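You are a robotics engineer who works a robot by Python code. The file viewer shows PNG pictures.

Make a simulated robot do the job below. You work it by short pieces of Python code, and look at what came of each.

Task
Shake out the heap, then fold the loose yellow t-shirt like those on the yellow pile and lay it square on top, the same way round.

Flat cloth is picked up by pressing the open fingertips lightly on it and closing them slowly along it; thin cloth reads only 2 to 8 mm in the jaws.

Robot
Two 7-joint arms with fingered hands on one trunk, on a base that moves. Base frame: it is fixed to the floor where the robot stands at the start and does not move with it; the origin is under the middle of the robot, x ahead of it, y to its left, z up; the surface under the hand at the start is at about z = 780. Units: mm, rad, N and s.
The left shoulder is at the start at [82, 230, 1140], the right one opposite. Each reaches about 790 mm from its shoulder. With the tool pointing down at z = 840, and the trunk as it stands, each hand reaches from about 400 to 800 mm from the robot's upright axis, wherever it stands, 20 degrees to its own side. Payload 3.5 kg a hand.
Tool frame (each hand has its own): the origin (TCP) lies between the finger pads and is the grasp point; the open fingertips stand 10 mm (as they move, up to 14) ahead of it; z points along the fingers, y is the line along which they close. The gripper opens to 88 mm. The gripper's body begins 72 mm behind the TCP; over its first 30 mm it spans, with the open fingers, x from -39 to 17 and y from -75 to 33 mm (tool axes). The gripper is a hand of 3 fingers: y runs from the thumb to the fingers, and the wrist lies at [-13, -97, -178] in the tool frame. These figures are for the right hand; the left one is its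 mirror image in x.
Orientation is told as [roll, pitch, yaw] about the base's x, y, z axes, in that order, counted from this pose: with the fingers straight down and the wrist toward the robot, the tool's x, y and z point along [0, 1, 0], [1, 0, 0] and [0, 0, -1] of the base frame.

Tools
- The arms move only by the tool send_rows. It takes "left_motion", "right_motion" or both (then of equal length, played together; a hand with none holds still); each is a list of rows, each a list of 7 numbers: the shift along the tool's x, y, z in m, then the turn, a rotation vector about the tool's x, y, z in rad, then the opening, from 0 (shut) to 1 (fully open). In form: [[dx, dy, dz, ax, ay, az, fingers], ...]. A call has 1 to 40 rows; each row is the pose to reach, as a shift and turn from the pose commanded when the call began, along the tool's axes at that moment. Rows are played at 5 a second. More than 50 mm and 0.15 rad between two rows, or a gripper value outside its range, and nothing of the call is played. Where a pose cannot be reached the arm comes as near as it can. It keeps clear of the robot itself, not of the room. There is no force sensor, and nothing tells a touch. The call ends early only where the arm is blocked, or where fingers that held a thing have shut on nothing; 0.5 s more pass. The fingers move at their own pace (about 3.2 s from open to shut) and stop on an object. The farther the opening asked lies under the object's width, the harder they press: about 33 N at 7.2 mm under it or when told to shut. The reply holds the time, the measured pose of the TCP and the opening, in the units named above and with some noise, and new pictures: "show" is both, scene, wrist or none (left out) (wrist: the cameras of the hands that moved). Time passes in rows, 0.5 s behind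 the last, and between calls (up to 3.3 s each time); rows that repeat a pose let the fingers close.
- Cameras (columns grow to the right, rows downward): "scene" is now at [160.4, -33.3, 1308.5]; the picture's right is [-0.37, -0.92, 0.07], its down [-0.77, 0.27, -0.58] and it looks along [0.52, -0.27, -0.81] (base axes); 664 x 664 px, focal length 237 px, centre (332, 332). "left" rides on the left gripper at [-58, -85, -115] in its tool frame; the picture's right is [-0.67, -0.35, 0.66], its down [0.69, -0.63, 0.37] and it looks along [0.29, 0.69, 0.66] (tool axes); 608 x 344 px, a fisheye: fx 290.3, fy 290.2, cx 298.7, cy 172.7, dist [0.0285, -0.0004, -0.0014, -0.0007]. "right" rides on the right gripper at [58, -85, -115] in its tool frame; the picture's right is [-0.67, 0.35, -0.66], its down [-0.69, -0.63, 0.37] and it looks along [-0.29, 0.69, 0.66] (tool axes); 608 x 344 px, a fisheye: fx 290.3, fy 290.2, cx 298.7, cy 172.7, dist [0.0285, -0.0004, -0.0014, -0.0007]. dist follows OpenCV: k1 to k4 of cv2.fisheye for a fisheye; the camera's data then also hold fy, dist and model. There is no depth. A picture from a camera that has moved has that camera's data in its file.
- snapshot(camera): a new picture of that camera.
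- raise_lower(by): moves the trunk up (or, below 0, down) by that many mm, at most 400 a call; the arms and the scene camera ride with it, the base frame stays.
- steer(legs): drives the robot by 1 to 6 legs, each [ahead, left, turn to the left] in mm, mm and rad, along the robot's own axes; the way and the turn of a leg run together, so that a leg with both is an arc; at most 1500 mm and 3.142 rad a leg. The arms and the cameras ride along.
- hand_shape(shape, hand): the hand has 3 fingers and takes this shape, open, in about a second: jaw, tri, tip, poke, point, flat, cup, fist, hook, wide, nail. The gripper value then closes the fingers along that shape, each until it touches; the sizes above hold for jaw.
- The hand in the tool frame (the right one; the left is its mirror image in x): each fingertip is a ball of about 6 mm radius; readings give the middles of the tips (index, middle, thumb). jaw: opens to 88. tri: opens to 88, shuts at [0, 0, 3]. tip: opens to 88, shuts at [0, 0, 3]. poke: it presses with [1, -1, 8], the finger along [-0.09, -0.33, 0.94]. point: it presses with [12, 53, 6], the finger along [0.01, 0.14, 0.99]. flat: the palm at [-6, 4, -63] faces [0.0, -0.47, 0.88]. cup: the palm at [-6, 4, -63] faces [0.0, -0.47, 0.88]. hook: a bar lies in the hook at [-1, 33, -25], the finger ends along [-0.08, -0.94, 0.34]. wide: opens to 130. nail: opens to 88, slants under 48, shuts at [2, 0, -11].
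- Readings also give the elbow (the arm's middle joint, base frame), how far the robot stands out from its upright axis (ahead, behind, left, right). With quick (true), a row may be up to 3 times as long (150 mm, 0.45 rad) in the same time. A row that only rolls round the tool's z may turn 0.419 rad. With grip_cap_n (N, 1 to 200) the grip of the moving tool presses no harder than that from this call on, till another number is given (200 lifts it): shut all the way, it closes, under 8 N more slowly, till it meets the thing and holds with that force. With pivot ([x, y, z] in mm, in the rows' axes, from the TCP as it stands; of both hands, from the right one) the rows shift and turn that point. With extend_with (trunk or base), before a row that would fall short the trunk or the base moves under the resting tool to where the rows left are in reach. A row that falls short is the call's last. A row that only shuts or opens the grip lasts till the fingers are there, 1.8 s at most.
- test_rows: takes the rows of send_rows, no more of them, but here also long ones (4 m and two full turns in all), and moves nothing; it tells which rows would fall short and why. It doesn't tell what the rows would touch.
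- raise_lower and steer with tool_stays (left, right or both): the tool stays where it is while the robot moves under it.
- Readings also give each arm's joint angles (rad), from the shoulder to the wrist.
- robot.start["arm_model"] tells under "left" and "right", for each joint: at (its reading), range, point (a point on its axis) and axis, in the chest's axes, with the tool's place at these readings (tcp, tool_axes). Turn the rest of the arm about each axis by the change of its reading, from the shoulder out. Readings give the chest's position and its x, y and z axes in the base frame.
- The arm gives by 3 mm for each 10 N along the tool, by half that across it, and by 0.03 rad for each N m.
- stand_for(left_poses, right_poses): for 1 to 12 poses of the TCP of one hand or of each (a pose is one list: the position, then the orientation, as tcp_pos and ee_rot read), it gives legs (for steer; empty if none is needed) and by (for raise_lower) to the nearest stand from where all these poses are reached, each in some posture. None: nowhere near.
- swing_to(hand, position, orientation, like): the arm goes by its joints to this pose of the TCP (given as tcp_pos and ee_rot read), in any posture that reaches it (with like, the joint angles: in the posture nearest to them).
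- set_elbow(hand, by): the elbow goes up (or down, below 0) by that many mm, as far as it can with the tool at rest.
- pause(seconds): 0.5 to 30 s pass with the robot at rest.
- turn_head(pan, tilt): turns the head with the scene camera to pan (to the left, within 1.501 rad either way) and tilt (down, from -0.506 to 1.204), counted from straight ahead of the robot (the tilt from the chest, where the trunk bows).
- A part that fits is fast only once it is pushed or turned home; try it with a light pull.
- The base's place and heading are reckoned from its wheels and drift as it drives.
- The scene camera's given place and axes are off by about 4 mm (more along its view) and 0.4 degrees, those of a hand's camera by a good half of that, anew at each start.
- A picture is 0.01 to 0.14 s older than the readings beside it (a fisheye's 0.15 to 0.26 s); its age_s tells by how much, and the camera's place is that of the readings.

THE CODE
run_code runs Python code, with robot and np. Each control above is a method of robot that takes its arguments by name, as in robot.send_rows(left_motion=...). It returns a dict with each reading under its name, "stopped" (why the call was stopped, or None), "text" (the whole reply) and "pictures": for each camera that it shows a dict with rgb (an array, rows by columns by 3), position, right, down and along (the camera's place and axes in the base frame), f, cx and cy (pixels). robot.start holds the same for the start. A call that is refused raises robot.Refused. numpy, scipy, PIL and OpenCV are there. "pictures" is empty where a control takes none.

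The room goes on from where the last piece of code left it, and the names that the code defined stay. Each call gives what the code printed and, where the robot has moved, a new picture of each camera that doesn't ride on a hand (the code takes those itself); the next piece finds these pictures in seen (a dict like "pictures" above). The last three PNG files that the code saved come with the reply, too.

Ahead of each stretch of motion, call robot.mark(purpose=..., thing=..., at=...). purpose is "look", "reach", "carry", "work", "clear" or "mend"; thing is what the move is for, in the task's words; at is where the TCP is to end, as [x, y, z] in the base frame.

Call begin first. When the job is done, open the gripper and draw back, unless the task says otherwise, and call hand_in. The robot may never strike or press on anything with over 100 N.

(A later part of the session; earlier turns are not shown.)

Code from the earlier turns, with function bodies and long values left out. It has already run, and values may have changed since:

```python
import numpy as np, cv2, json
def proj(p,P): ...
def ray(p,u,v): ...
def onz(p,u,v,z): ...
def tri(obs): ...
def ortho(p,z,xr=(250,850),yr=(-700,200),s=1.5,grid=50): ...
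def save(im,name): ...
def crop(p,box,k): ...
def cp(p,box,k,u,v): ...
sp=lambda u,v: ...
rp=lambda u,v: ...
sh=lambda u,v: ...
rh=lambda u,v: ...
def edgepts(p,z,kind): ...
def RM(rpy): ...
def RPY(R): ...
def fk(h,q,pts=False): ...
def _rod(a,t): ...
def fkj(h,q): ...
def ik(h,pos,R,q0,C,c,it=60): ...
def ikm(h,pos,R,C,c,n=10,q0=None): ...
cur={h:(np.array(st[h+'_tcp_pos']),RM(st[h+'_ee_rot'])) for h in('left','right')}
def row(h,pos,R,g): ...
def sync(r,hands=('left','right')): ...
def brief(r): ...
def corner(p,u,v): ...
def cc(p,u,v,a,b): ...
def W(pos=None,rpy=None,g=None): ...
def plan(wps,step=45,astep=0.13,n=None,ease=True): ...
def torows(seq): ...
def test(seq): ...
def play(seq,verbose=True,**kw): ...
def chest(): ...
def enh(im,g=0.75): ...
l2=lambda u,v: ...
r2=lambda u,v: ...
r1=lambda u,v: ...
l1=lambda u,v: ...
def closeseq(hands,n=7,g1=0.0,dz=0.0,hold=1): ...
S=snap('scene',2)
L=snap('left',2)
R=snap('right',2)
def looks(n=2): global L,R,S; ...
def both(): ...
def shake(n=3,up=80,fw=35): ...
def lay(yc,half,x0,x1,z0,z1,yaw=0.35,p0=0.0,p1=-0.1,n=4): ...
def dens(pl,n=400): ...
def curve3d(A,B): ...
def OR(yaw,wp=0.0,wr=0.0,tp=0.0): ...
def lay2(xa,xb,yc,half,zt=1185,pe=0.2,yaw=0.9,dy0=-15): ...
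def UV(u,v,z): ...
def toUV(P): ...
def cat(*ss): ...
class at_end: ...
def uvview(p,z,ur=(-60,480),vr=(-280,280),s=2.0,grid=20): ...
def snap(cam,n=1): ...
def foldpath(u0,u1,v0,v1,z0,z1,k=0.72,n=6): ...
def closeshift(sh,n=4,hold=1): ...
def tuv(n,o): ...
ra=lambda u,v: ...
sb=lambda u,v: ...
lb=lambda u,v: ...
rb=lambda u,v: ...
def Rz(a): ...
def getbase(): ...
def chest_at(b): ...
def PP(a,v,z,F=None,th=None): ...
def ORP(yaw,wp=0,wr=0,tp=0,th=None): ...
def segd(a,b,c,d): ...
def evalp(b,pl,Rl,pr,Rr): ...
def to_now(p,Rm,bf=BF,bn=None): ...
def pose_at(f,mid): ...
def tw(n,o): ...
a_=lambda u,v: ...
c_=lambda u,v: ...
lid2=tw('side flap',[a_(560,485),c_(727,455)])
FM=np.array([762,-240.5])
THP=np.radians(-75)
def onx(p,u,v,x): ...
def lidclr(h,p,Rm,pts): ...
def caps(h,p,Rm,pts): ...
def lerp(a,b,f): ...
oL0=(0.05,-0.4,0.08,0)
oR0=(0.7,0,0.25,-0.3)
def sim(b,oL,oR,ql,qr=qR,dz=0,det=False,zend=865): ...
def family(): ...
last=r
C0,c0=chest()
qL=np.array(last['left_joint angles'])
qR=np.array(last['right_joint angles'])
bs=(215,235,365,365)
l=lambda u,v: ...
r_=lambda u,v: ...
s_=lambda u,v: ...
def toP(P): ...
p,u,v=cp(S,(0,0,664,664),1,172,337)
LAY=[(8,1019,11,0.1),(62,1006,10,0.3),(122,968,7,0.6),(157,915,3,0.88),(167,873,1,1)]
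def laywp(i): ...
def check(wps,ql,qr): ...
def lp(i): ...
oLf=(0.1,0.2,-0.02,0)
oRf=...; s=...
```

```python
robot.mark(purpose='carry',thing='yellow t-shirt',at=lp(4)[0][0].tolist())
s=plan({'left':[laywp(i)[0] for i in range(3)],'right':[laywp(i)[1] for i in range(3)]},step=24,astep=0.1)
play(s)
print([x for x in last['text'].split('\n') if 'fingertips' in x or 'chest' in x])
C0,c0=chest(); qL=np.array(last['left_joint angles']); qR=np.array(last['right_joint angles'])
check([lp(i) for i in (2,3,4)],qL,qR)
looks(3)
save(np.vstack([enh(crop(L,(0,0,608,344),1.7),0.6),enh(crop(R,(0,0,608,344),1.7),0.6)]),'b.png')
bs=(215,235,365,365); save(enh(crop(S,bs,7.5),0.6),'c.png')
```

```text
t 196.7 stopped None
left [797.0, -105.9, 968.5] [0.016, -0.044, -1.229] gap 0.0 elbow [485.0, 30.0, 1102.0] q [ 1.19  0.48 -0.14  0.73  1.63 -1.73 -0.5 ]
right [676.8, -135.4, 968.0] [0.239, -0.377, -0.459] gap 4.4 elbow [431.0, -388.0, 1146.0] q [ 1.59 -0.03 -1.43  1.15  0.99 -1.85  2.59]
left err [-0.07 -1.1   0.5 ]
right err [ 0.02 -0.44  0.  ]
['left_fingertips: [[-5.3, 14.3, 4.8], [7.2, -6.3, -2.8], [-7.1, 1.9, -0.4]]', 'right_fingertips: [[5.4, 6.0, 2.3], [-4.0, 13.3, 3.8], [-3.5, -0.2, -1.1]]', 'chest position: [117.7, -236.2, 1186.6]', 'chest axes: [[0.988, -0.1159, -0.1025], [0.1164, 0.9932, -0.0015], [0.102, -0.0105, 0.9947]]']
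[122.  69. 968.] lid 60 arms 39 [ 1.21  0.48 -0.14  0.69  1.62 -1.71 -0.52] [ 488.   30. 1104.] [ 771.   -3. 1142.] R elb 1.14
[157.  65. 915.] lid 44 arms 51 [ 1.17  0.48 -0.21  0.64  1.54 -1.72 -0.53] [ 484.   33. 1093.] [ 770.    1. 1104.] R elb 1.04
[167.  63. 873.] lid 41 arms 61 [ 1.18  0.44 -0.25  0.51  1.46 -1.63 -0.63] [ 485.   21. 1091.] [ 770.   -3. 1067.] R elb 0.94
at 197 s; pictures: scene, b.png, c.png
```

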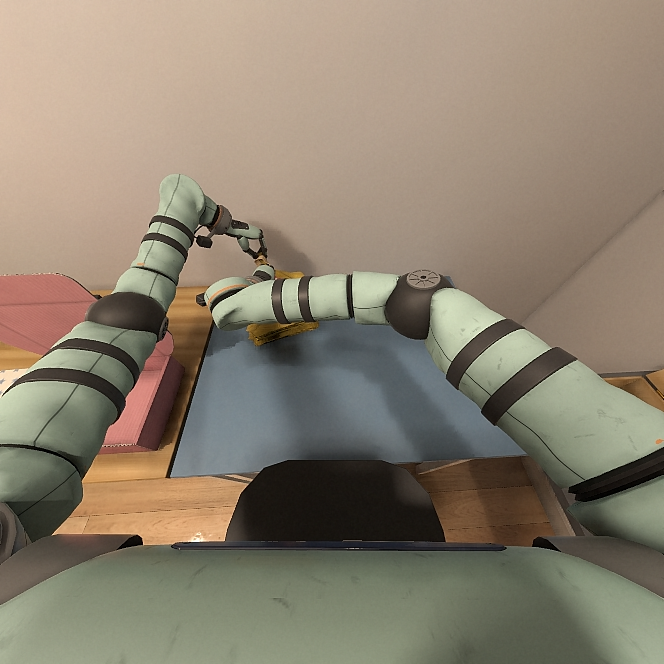

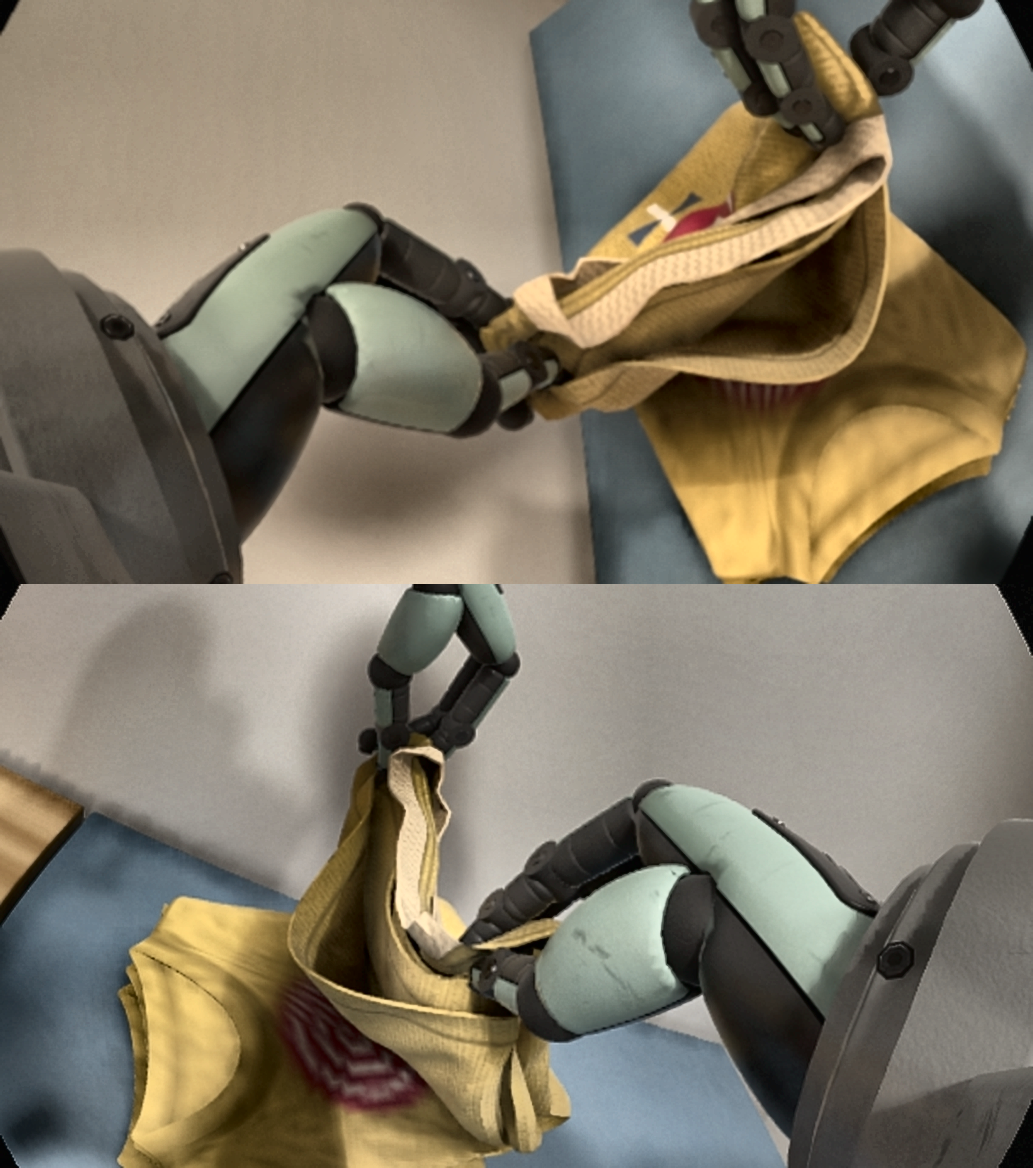

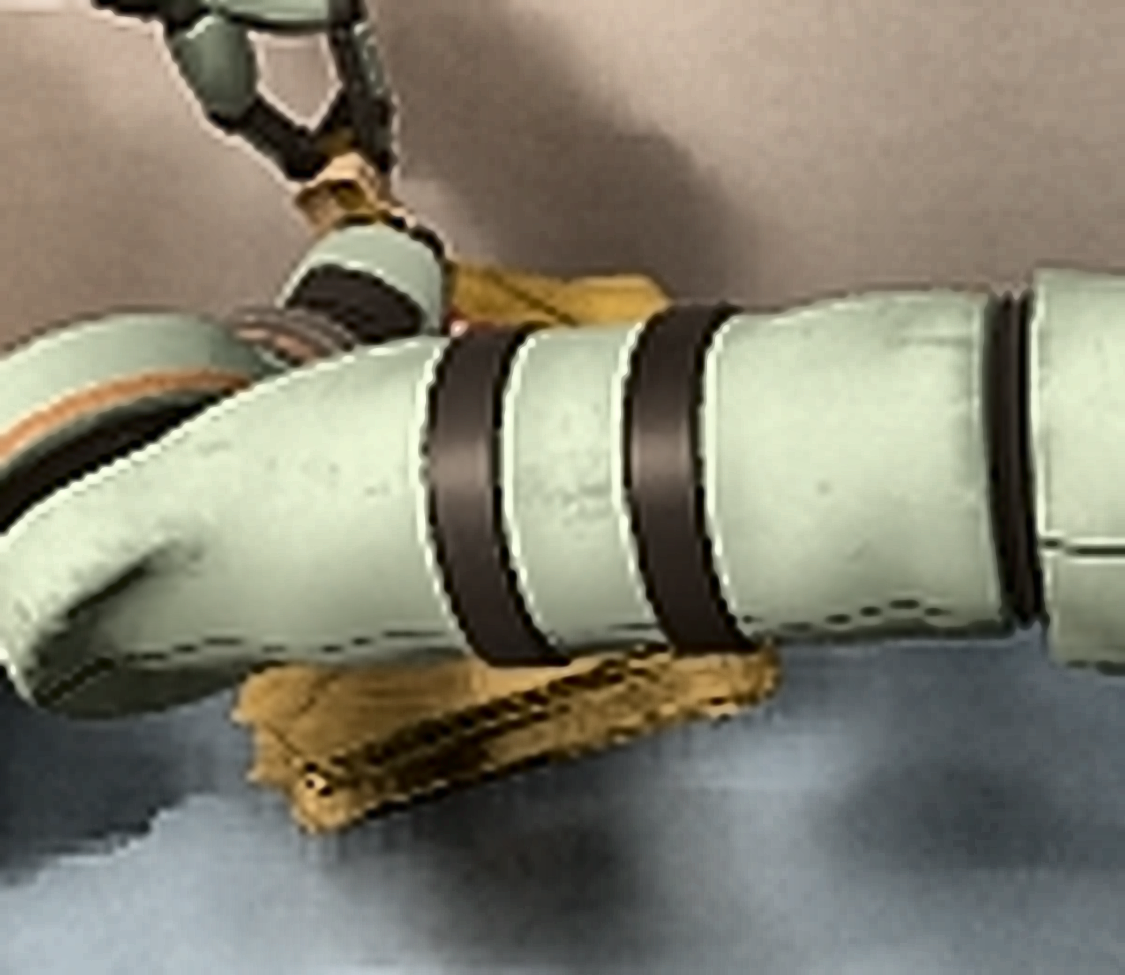

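```python
l=lambda u,v:cp(L,(0,0,608,344),1.7,u,v); r_=lambda u,v:cp(R,(0,0,608,344),1.7,u,v-584)
print('far',toP(tw('far',[r_(442,900),s_(645,280)])))
for z in (845,855,865): print(z,'near',toP(onz(*r_(535,1150),z)),'pile near',toP(onz(*r_(568,1115),838)),'stick',toP(onz(*l(651,208),z+10)),'L near',toP(onz(*l(740,102),z)))
print('pile sh far',toP(onz(*r_(178,898),841)),'neck far',toP(onz(*r_(130,950),841)),'L: sh near',toP(onz(*l(1025,345),841)),'neck near',toP(onz(*l(1000,455),841)),'sh far',toP(onz(*l(712,577),841)))
save(enh(crop(R,(230,200,370,344),7),0.6),'a.png')
```

```text
far [ 866.2 -212.6  856.8] [[-0.2, 1.7], [-0.2, -0.7]]
far [  0.  107.9 856.8]
845 near [ 11.3 -86.7 845. ] pile near [-40.1 -69.3 838. ] stick [-12.4   9.8 855. ] L near [-37.9 -83.2 845. ]
855 near [ 21.7 -88.8 855. ] pile near [-40.1 -69.3 838. ] stick [ -2.7   9.3 865. ] L near [-27.5 -79.7 855. ]
865 near [ 32.1 -90.8 865. ] pile near [-40.1 -69.3 838. ] stick [  7.1   8.9 875. ] L near [-17.1 -76.1 865. ]
pile sh far [192.4  86.6 841. ] neck far [217.7  44.2 841. ] L: sh near [184.8 -87.1 841. ] neck near [212.  -48.1 841. ] sh far [183.  89. 841.]
at 197 s; pictures: a.png
```

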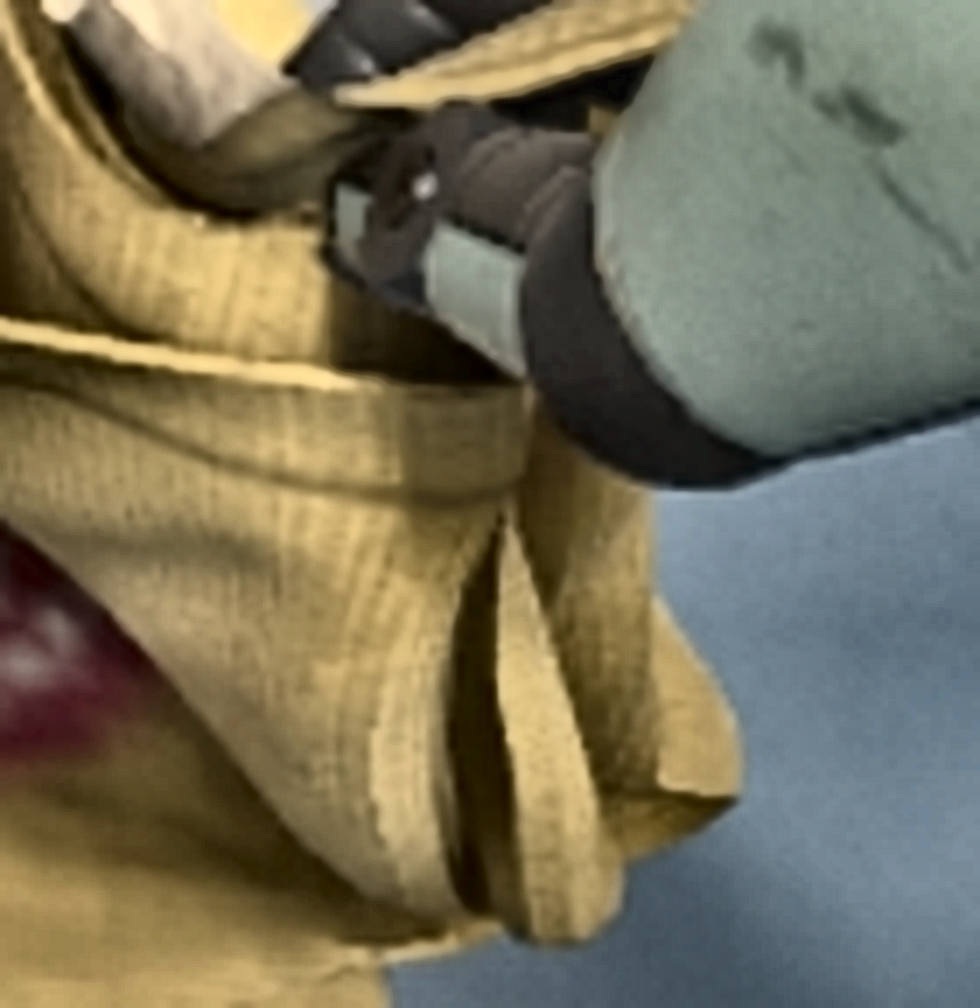

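```python
LAY[3]=(158,915,4,0.88); LAY[4]=(168,872,2,1)
s=plan({'left':[laywp(i)[0] for i in (3,4)],'right':[laywp(i)[1] for i in (3,4)]},step=22,astep=0.1)
if test(s):
    play(s)
    print([x for x in last['text'].split('\n') if 'fingertips' in x or 'chest' in x])
    C0,c0=chest(); qL=np.array(last['left_joint angles']); qR=np.array(last['right_joint angles'])
    looks(3)
    save(enh(crop(L,(200,0,608,344),2.7),0.6),'a.png'); save(enh(crop(R,(60,20,440,344),2.9),0.6),'b.png')
    save(enh(crop(S,bs,7.5),0.6),'c.png')
```

```text
TEST 5 rows: every row is in reach
left fingertips at the last pose, as now bent (base frame): [[779.0, -77.0, 865.0], [786.0, -55.0, 877.0], [774.0, -67.0, 872.0]]
right fingertips at the last pose, as now bent (base frame): [[668.0, -90.0, 874.0], [673.0, -100.0, 872.0], [659.0, -96.0, 872.0]]
t 198.5 stopped None
left [780.7, -62.5, 872.5] [-0.002, 0.199, -1.211] gap 0.0 elbow [482.0, 21.0, 1091.0] q [ 1.17  0.45 -0.24  0.53  1.47 -1.64 -0.62]
right [660.4, -92.6, 872.4] [0.269, -0.339, -0.316] gap 4.4 elbow [407.0, -357.0, 1104.0] q [ 1.48 -0.18 -1.61  0.94  0.79 -1.48  2.52]
left err [ 0.36 -0.84  0.5 ]
right err [ 0.35 -0.78  0.4 ]
['left_fingertips: [[-5.3, 14.3, 4.8], [7.2, -6.3, -2.8], [-7.1, 1.9, -0.4]]', 'right_fingertips: [[4.6, 4.3, 2.7], [-4.0, 13.3, 3.8], [-3.5, -0.2, -1.1]]', 'chest position: [117.4, -236.1, 1186.4]', 'chest axes: [[0.988, -0.1159, -0.1024], [0.1164, 0.9932, -0.0015], [0.1019, -0.0104, 0.9947]]']
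at 199 s; pictures: scene, a.png, b.png, c.png
```

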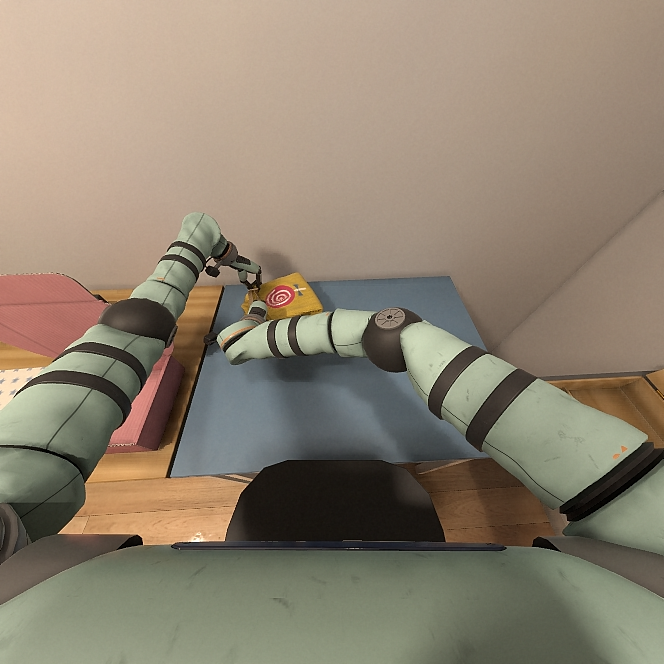

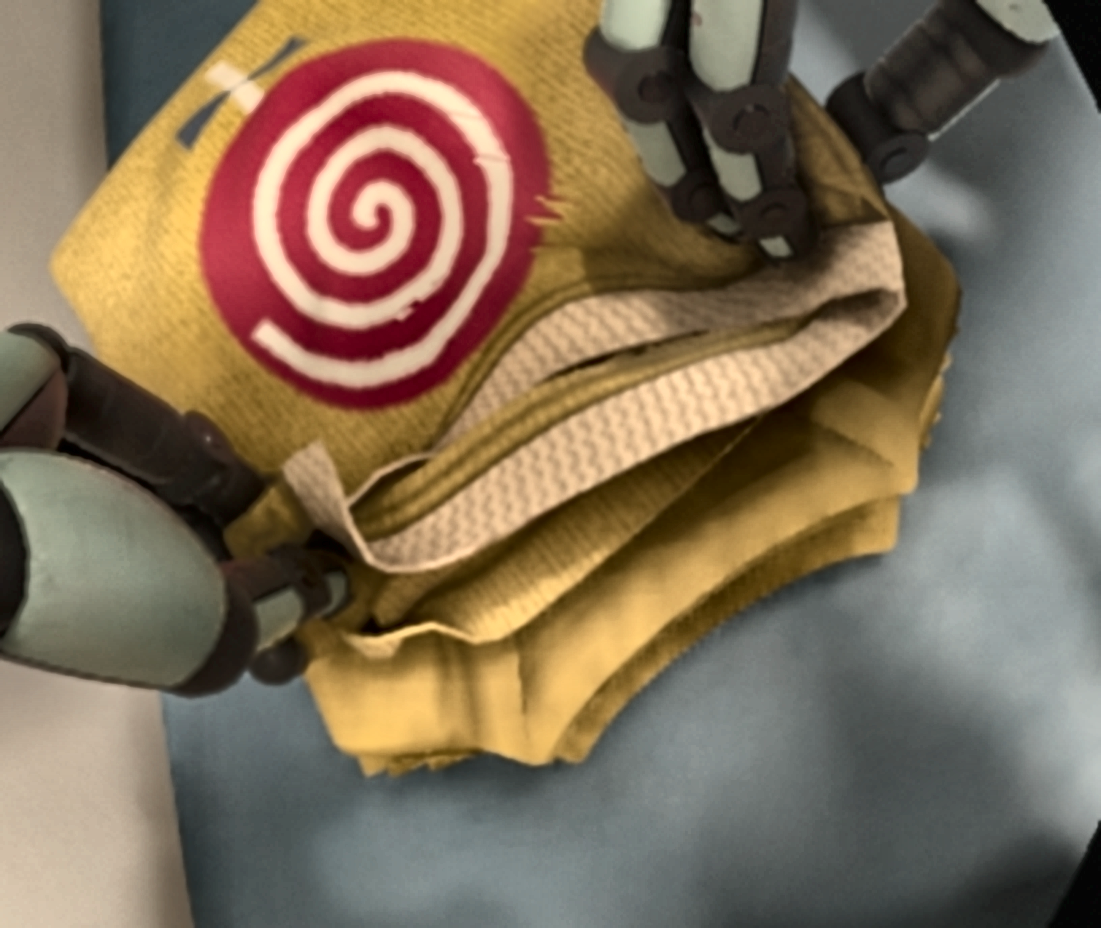

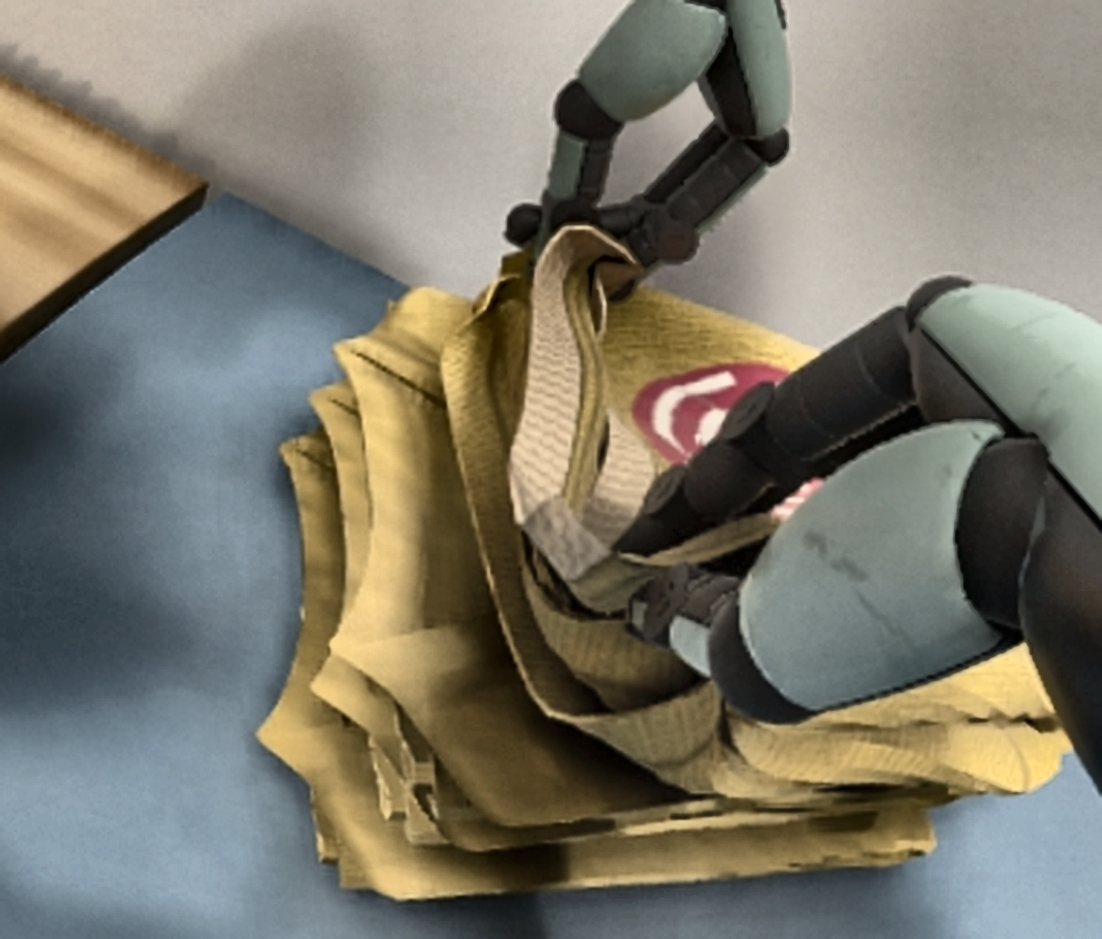

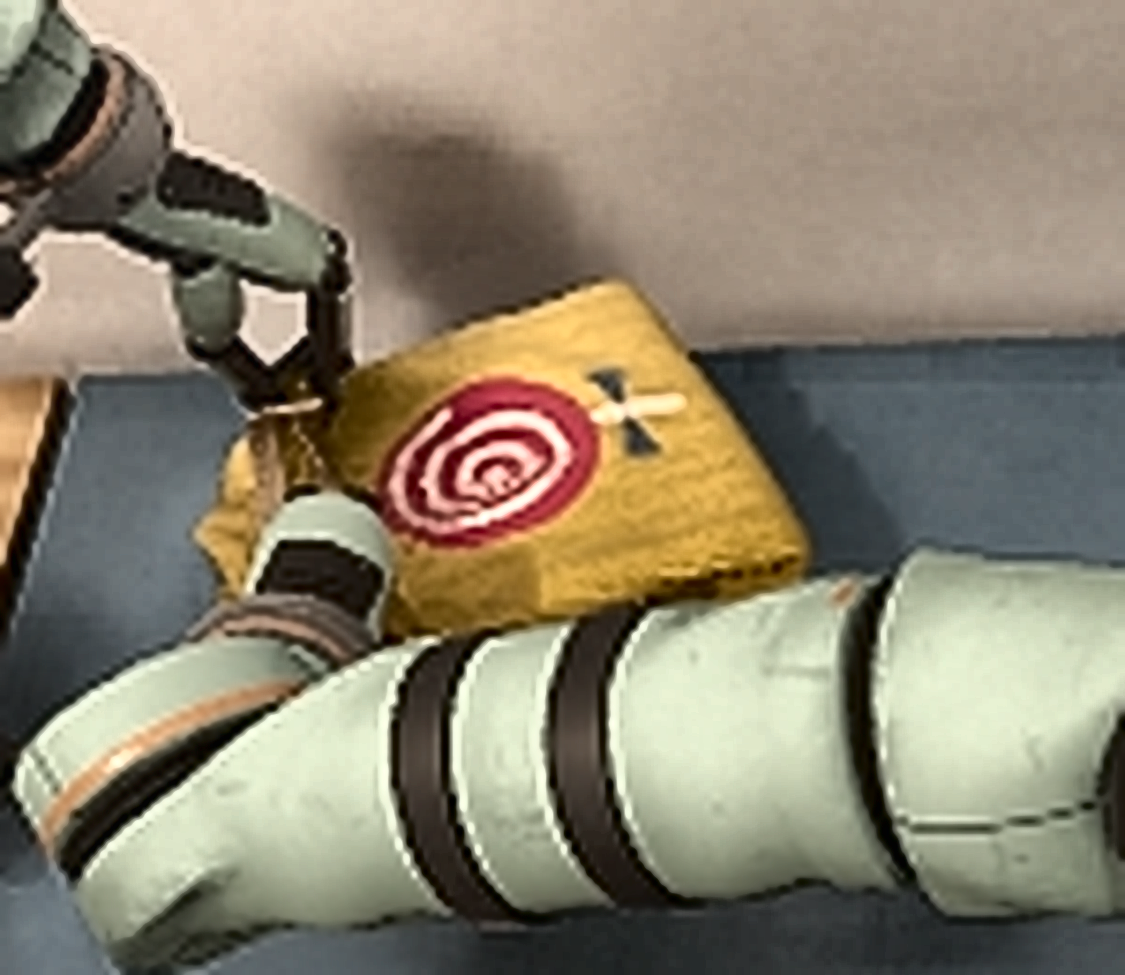

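```python
bl=(200,0,608,344); br=(60,20,440,344)
l=lambda u,v:cp(L,bl,2.7,u,v); r_=lambda u,v:cp(R,br,2.9,u,v)
for n,o in [('far fold',[l(50,265),s_(612,280)]),('stick',[l(212,68),s_(683,402)]),('bow L',[l(183,138),s_(603,373)]),('near fold',[r_(1072,750),s_(810,555)]),
            ('spiral end',[l(258,330),r_(728,378),s_(447,413)]),
            ('pile neck far',[l(548,765),r_(335,350),s_(193,533)]),('pile neck near',[l(915,488),r_(330,650)]),('pile sh far',[l(345,750),r_(420,290)]),('pile sh near',[l(958,280),r_(505,822)]),
            ('collar R',[l(893,222),r_(570,578)]),('collar L',[l(283,468),r_(640,268)]),('hem',[l(505,638),r_(443,350)])]:
    print('   ',toP(tw(n,o)))
```

```text
far fold [ 845.8 -199.5  869.7] [[-2.1, -0.0], [0.0, 0.6]]
    [ 17.9  91.6 869.7]
stick [ 768.7 -226.3  870.8] [[-0.3, -0.0], [-0.0, 0.1]]
    [ 12.   10.2 870.8]
bow L [ 779.5 -195.   879.2] [[-1.1, -0.1], [-0.0, 0.3]]
    [ 39.4  28.7 879.2]
near fold [ 693.6 -271.6  849.9] [[0.6, -4.2], [0.3, 1.4]]
    [-12.4 -74.1 849.9]
spiral end [ 776.5 -129.5  868.5] [[0.3, 2.2], [2.0, 1.1], [-0.2, -0.1]]
    [103.4  42.8 868.5]
pile neck far [752.4 -20.1 833.7] [[-0.2, 2.9], [2.7, 0.1], [-0.1, 0.5]]
    [215.3  47.8 833.7]
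pile neck near [659.1 -45.5 830.1] [[1.5, 3.5], [3.5, 1.0]]
    [214.9 -49.  830.1]
pile sh far [796.5 -34.9 838.3] [[1.1, 3.5], [2.4, 0.9]]
    [189.7  86.5 838.3]
pile sh near [629.9 -80.9 836.4] [[0.2, 0.5], [0.6, 0.1]]
    [188.4 -86.3 836.4]
collar R [653.4 -76.7 877.8] [[4.0, 9.1], [8.9, 0.8]]
    [186.3 -62.5 877.8]
collar L [766.3 -83.3 890. ] [[0.8, 2.2], [1.4, 0.2]]
    [150.7  44.9 890. ]
hem [748.4 -46.7 850.2] [[1.3, 3.7], [2.6, 0.9]]
    [190.7  37.  850.2]
at 199 s; pictures: none, as the robot has not moved
```

```python
from PIL import Image, ImageDraw
def pview(p,z,ar=(-40,250),vr=(-130,130),s=4.0,outline=True):
    import cv2
    A=np.arange(ar[1],ar[0],-1/s); V=np.arange(vr[1],vr[0],-1/s)
    AA,VV=np.meshgrid(A,V)
    eu=np.array([np.cos(THP),np.sin(THP)]); ev=np.array([-eu[1],eu[0]])
    P=np.stack([FM[0]-AA*eu[0]+VV*ev[0],FM[1]-AA*eu[1]+VV*ev[1],np.full_like(AA,z)],-1).reshape(-1,3)
    uv=np.array(proj(p,P)); uv=uv if uv.shape[-1]==2 else uv.T
    im=cv2.remap(np.ascontiguousarray(p['rgb']).astype(np.uint8),uv[:,0].reshape(AA.shape).astype(np.float32),uv[:,1].reshape(AA.shape).astype(np.float32),cv2.INTER_CUBIC)
    im=Image.fromarray(np.asarray(enh(im,0.65)).astype(np.uint8)); d=ImageDraw.Draw(im)
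    f=lambda a,v:((ar[1]-a)*s,(vr[1]-v)*s)
    for a in range(-40,250,20): d.line([f(a,vr[0]),f(a,vr[1])],fill=(200,200,200)); d.text((f(a,0)[0]+2,2),str(a))
    for v in range(-120,130,20): d.line([f(ar[0],v),f(ar[1],v)],fill=(200,200,200)); d.text((2,f(0,v)[1]+2),str(v))
    if outline: d.line([f(*x) for x in [(2,85),(189,86),(215,46),(205,0),(214,-51),(189,-87),(1,-84),(2,85)]],fill=(0,255,0),width=2)
    return np.array(im)
save(pview(S,865),'a.png'); save(pview(L,866),'b.png')
```

```text
at 199 s; pictures: a.png, b.png
```

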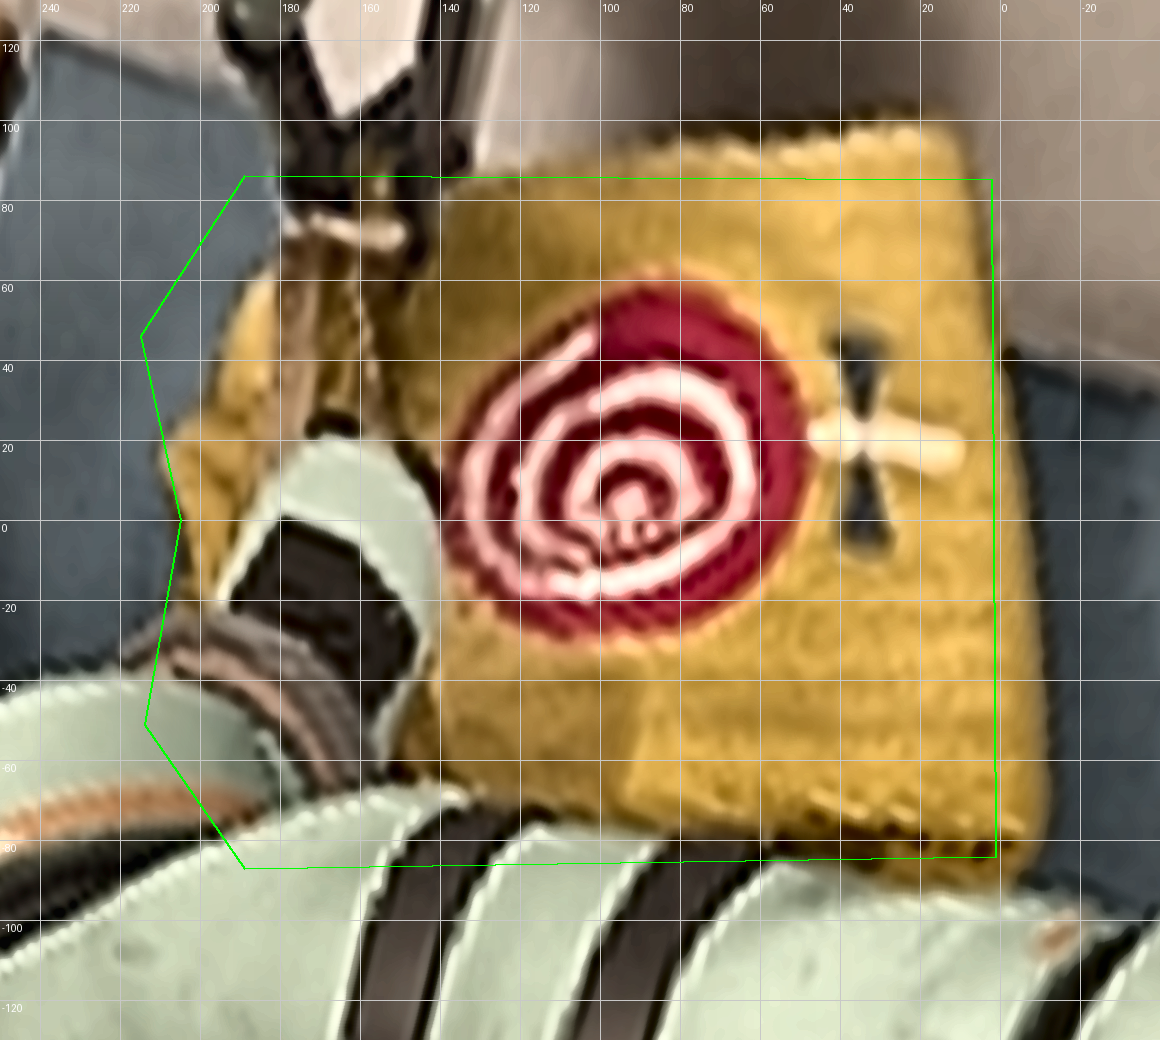

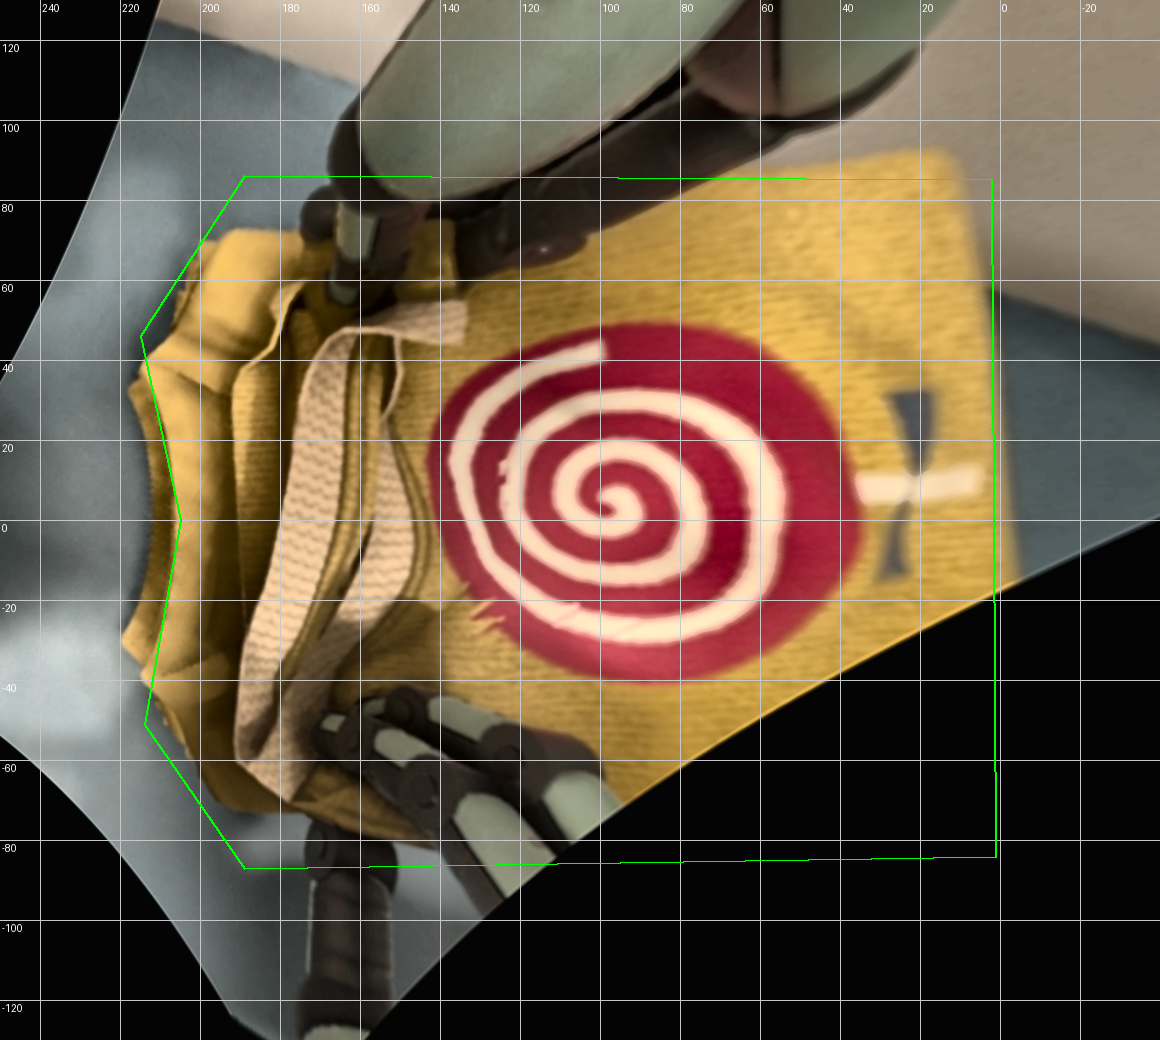

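```python
robot.mark(purpose='carry',thing='yellow t-shirt',at=PP(179,-59,871).tolist())
s=plan({'left':[W(PP(168,66,871),ORP(0.1,0.16,-0.02),0)],'right':[W(PP(179,-59,871),ORP(1.05,0.17,0.25,-0.2),0)]},n=3)
check([((PP(168,66,871),ORP(0.1,0.16,-0.02)),(PP(179,-59,871),ORP(1.05,0.17,0.25,-0.2)))],qL,qR)
if test(s):
    play(s)
    C0,c0=chest(); qL=np.array(last['left_joint angles']); qR=np.array(last['right_joint angles'])
    looks(3)
    save(pview(S,867),'a.png'); save(pview(L,867),'b.png'); save(enh(crop(R,(60,20,440,344),2.9),0.6),'c.png')
```

```text
[168.  66. 871.] lid 38 arms 58 [ 1.19  0.45 -0.23  0.47  1.48 -1.6  -0.68] [ 485.   22. 1093.] [ 771.    6. 1062.] R elb 0.89
TEST 3 rows: every row is in reach
left fingertips at the last pose, as now bent (base frame): [[781.0, -77.0, 864.0], [788.0, -55.0, 875.0], [776.0, -67.0, 871.0]]
right fingertips at the last pose, as now bent (base frame): [[665.0, -80.0, 872.0], [672.0, -91.0, 871.0], [658.0, -87.0, 871.0]]
t 199.6 stopped None
left [782.8, -61.9, 871.3] [-0.007, 0.166, -1.215] gap 0.0 elbow [483.0, 21.0, 1093.0] q [ 1.18  0.45 -0.22  0.49  1.49 -1.62 -0.67]
right [659.3, -83.9, 871.6] [0.281, -0.326, -0.311] gap 4.3 elbow [404.0, -351.0, 1103.0] q [ 1.48 -0.2  -1.6   0.9   0.78 -1.44  2.5 ]
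left err [ 0.53 -0.76  0.3 ]
right err [ 0.62 -1.03  0.6 ]
at 200 s; pictures: scene, a.png, b.png, c.png
```

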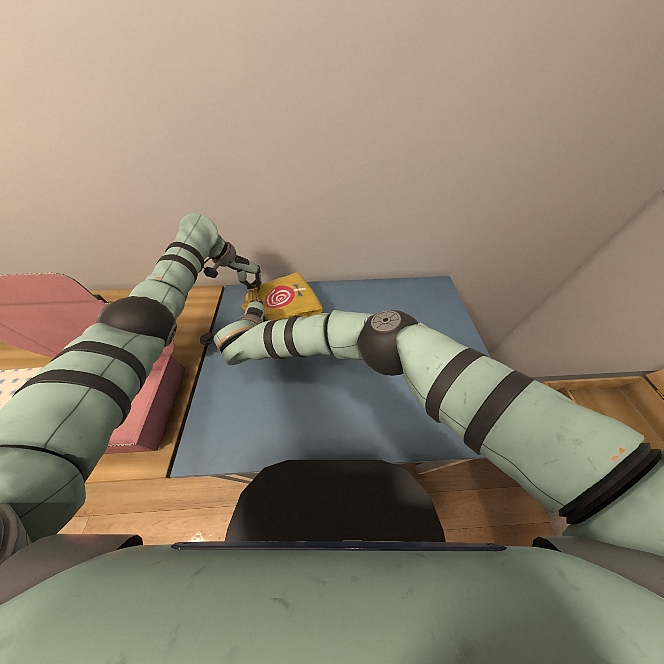

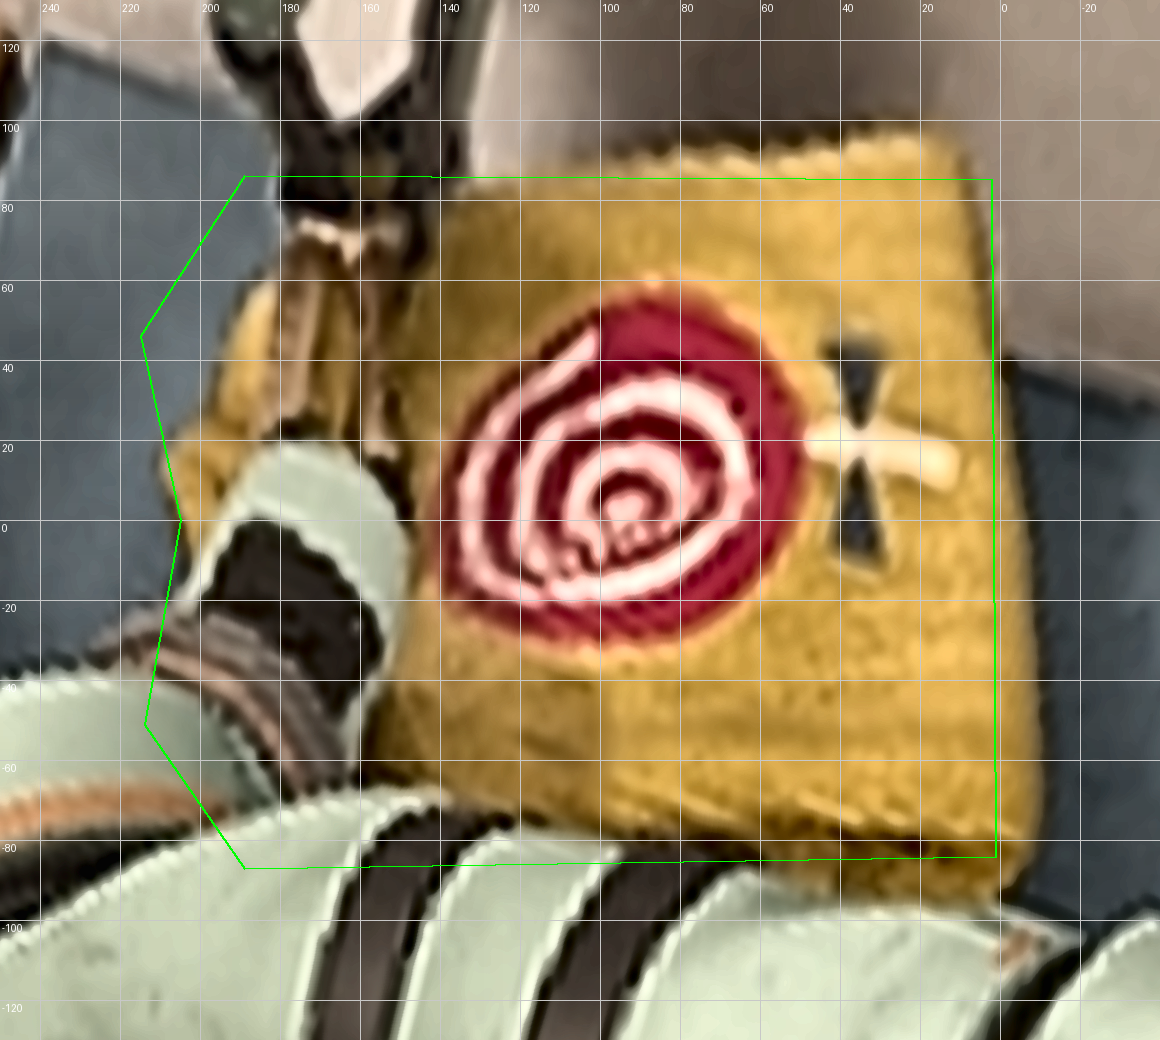

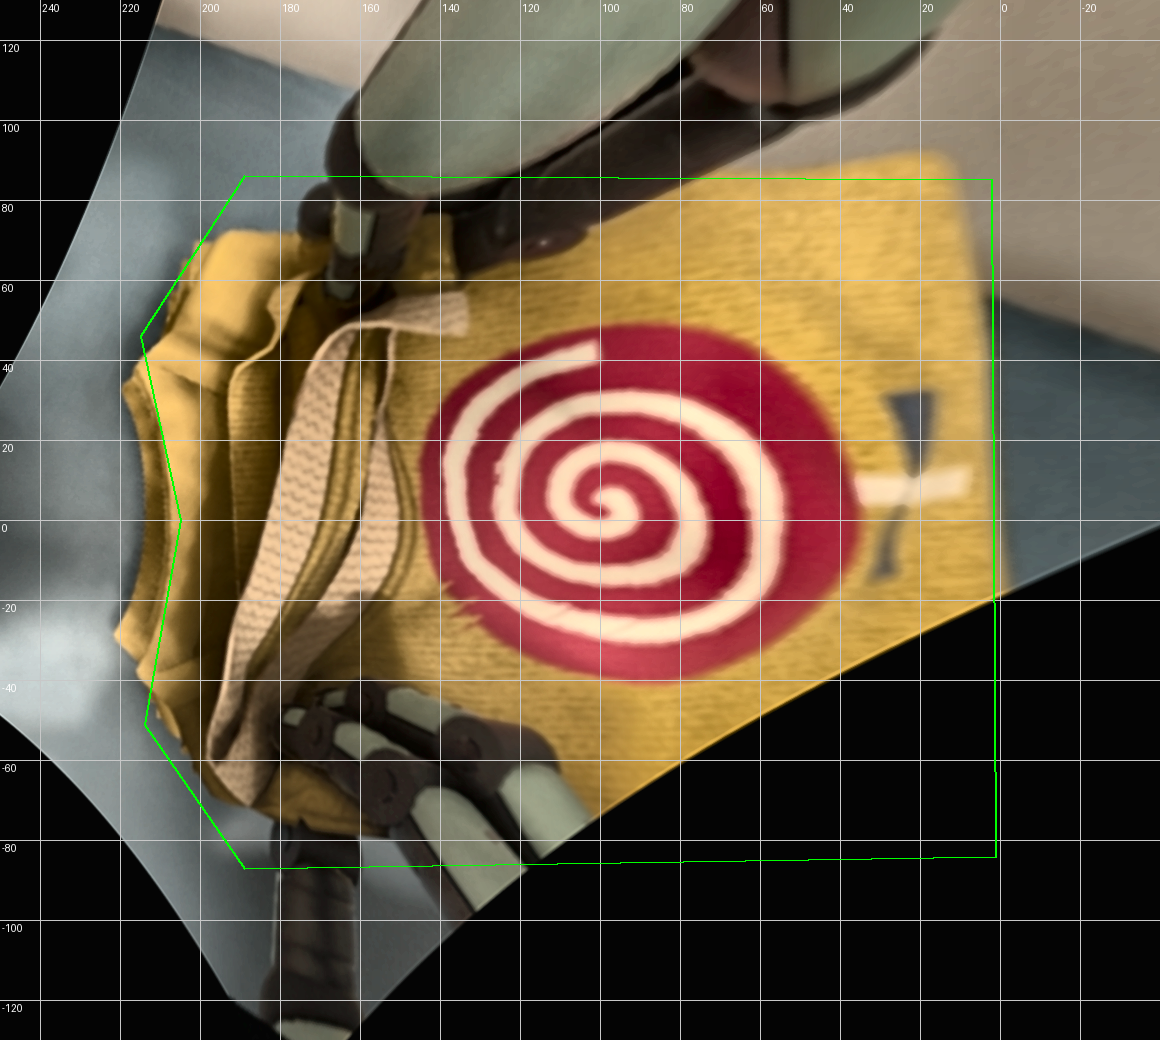

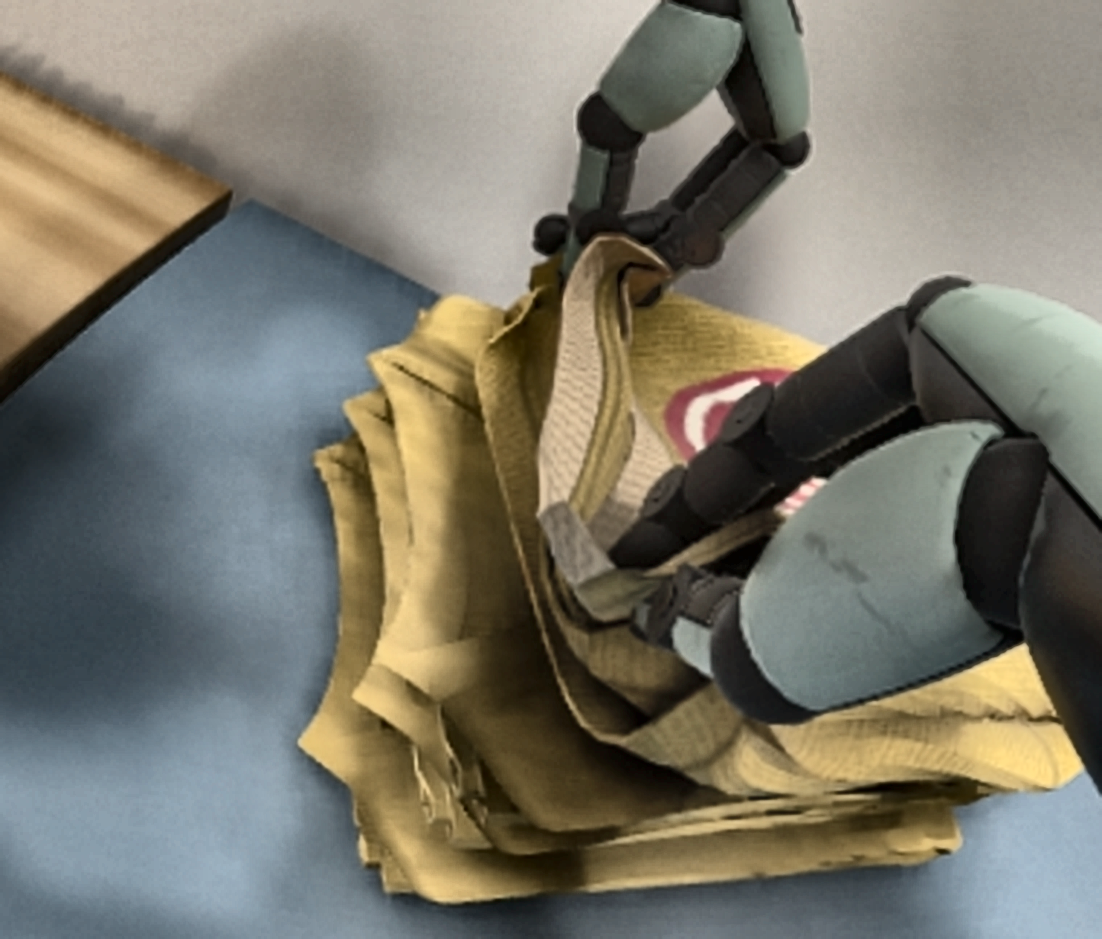

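```python
robot.mark(purpose='clear',thing='yellow t-shirt',at=PP(198,62,950).tolist())
Lw=[(PP(177,66,876),ORP(0.1,0.2,-0.02)),(PP(202,66,892),ORP(0.1,0.33,-0.02)),(PP(200,62,950),ORP(0.1,0.38,-0.04))]
Rw=[(PP(181,-65,877),ORP(1.05,0.17,0.25,-0.2)),(PP(189,-82,896),ORP(1.08,0.2,0.22,-0.2)),(PP(175,-100,950),ORP(1.12,0.2,0.18,-0.2))]
check(list(zip(Lw,Rw)),qL,qR)
s1=plan({'left':[W(cur['left'][0]+[0,0,1],cur['left'][1],0.2)],'right':[W(cur['right'][0]+[0,0,1],cur['right'][1],0.2)]},n=3)
with at_end(s1): s2=plan({'left':[W(*Lw[0],0.38)],'right':[W(*Rw[0],0.38)]},n=3)
with at_end(cat(s1,s2)): s3=plan({'left':[W(*Lw[1],0.42),W(*Lw[2],0.6)],'right':[W(*Rw[1],0.42),W(*Rw[2],0.6)]},step=17)
s=cat(s1,s2,s3); ok=test(s)
```

```text
[177.  66. 876.] lid 38 arms 56 [ 1.19  0.46 -0.24  0.5   1.47 -1.64 -0.64] [ 485.   25. 1094.] [ 771.    8. 1070.] R elb 0.95
[202.  66. 892.] lid 41 arms 56 [ 1.18  0.49 -0.28  0.58  1.45 -1.77 -0.52] [ 485.   34. 1097.] [ 771.    7. 1092.] R elb 1.11
[200.  62. 950.] lid 68 arms 37 [ 1.25  0.52 -0.27  0.66  1.53 -1.99 -0.33] [ 491.   34. 1117.] [ 774.   -5. 1151.] R elb 1.37
TEST 12 rows: every row is in reach
left fingertips at the last pose, as now bent (base frame): [[768.0, -45.0, 941.0], [776.0, -26.0, 955.0], [764.0, -37.0, 950.0]]
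right fingertips at the last pose, as now bent (base frame): [[625.0, -94.0, 950.0], [633.0, -103.0, 949.0], [620.0, -104.0, 950.0]]
at 200 s; pictures: scene
```

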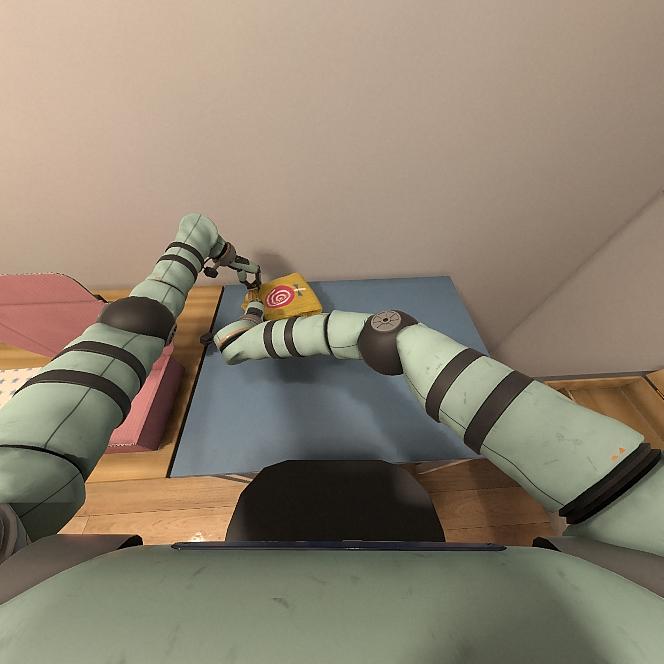

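```python
play(cat(s1,s2))
print([x for x in last['text'].split('\n') if 'fingertips' in x])
looks(3)
save(enh(crop(L,(200,0,608,344),2.7),0.6),'a.png'); save(enh(crop(R,(60,20,440,344),2.9),0.6),'b.png')
```

```text
t 202.8 stopped None
left [780.3, -53.2, 876.2] [-0.002, 0.201, -1.215] gap 30.3 elbow [482.0, 27.0, 1090.0] q [ 1.16  0.47 -0.23  0.55  1.48 -1.66 -0.61]
right [652.8, -83.1, 877.0] [0.281, -0.326, -0.311] gap 30.3 elbow [406.0, -355.0, 1104.0] q [ 1.49 -0.19 -1.58  0.96  0.79 -1.49  2.52]
left err [ 0.36 -0.75  0.2 ]
right err [ 0.43 -0.61  0.  ]
['left_fingertips: [[-4.6, 21.7, 4.3], [9.0, 22.4, 3.2], [-0.2, -22.2, 2.8]]', 'right_fingertips: [[4.8, 22.7, 4.3], [-9.6, 21.9, 4.9], [-0.4, -22.5, 3.5]]']
at 203 s; pictures: scene, a.png, b.png
```

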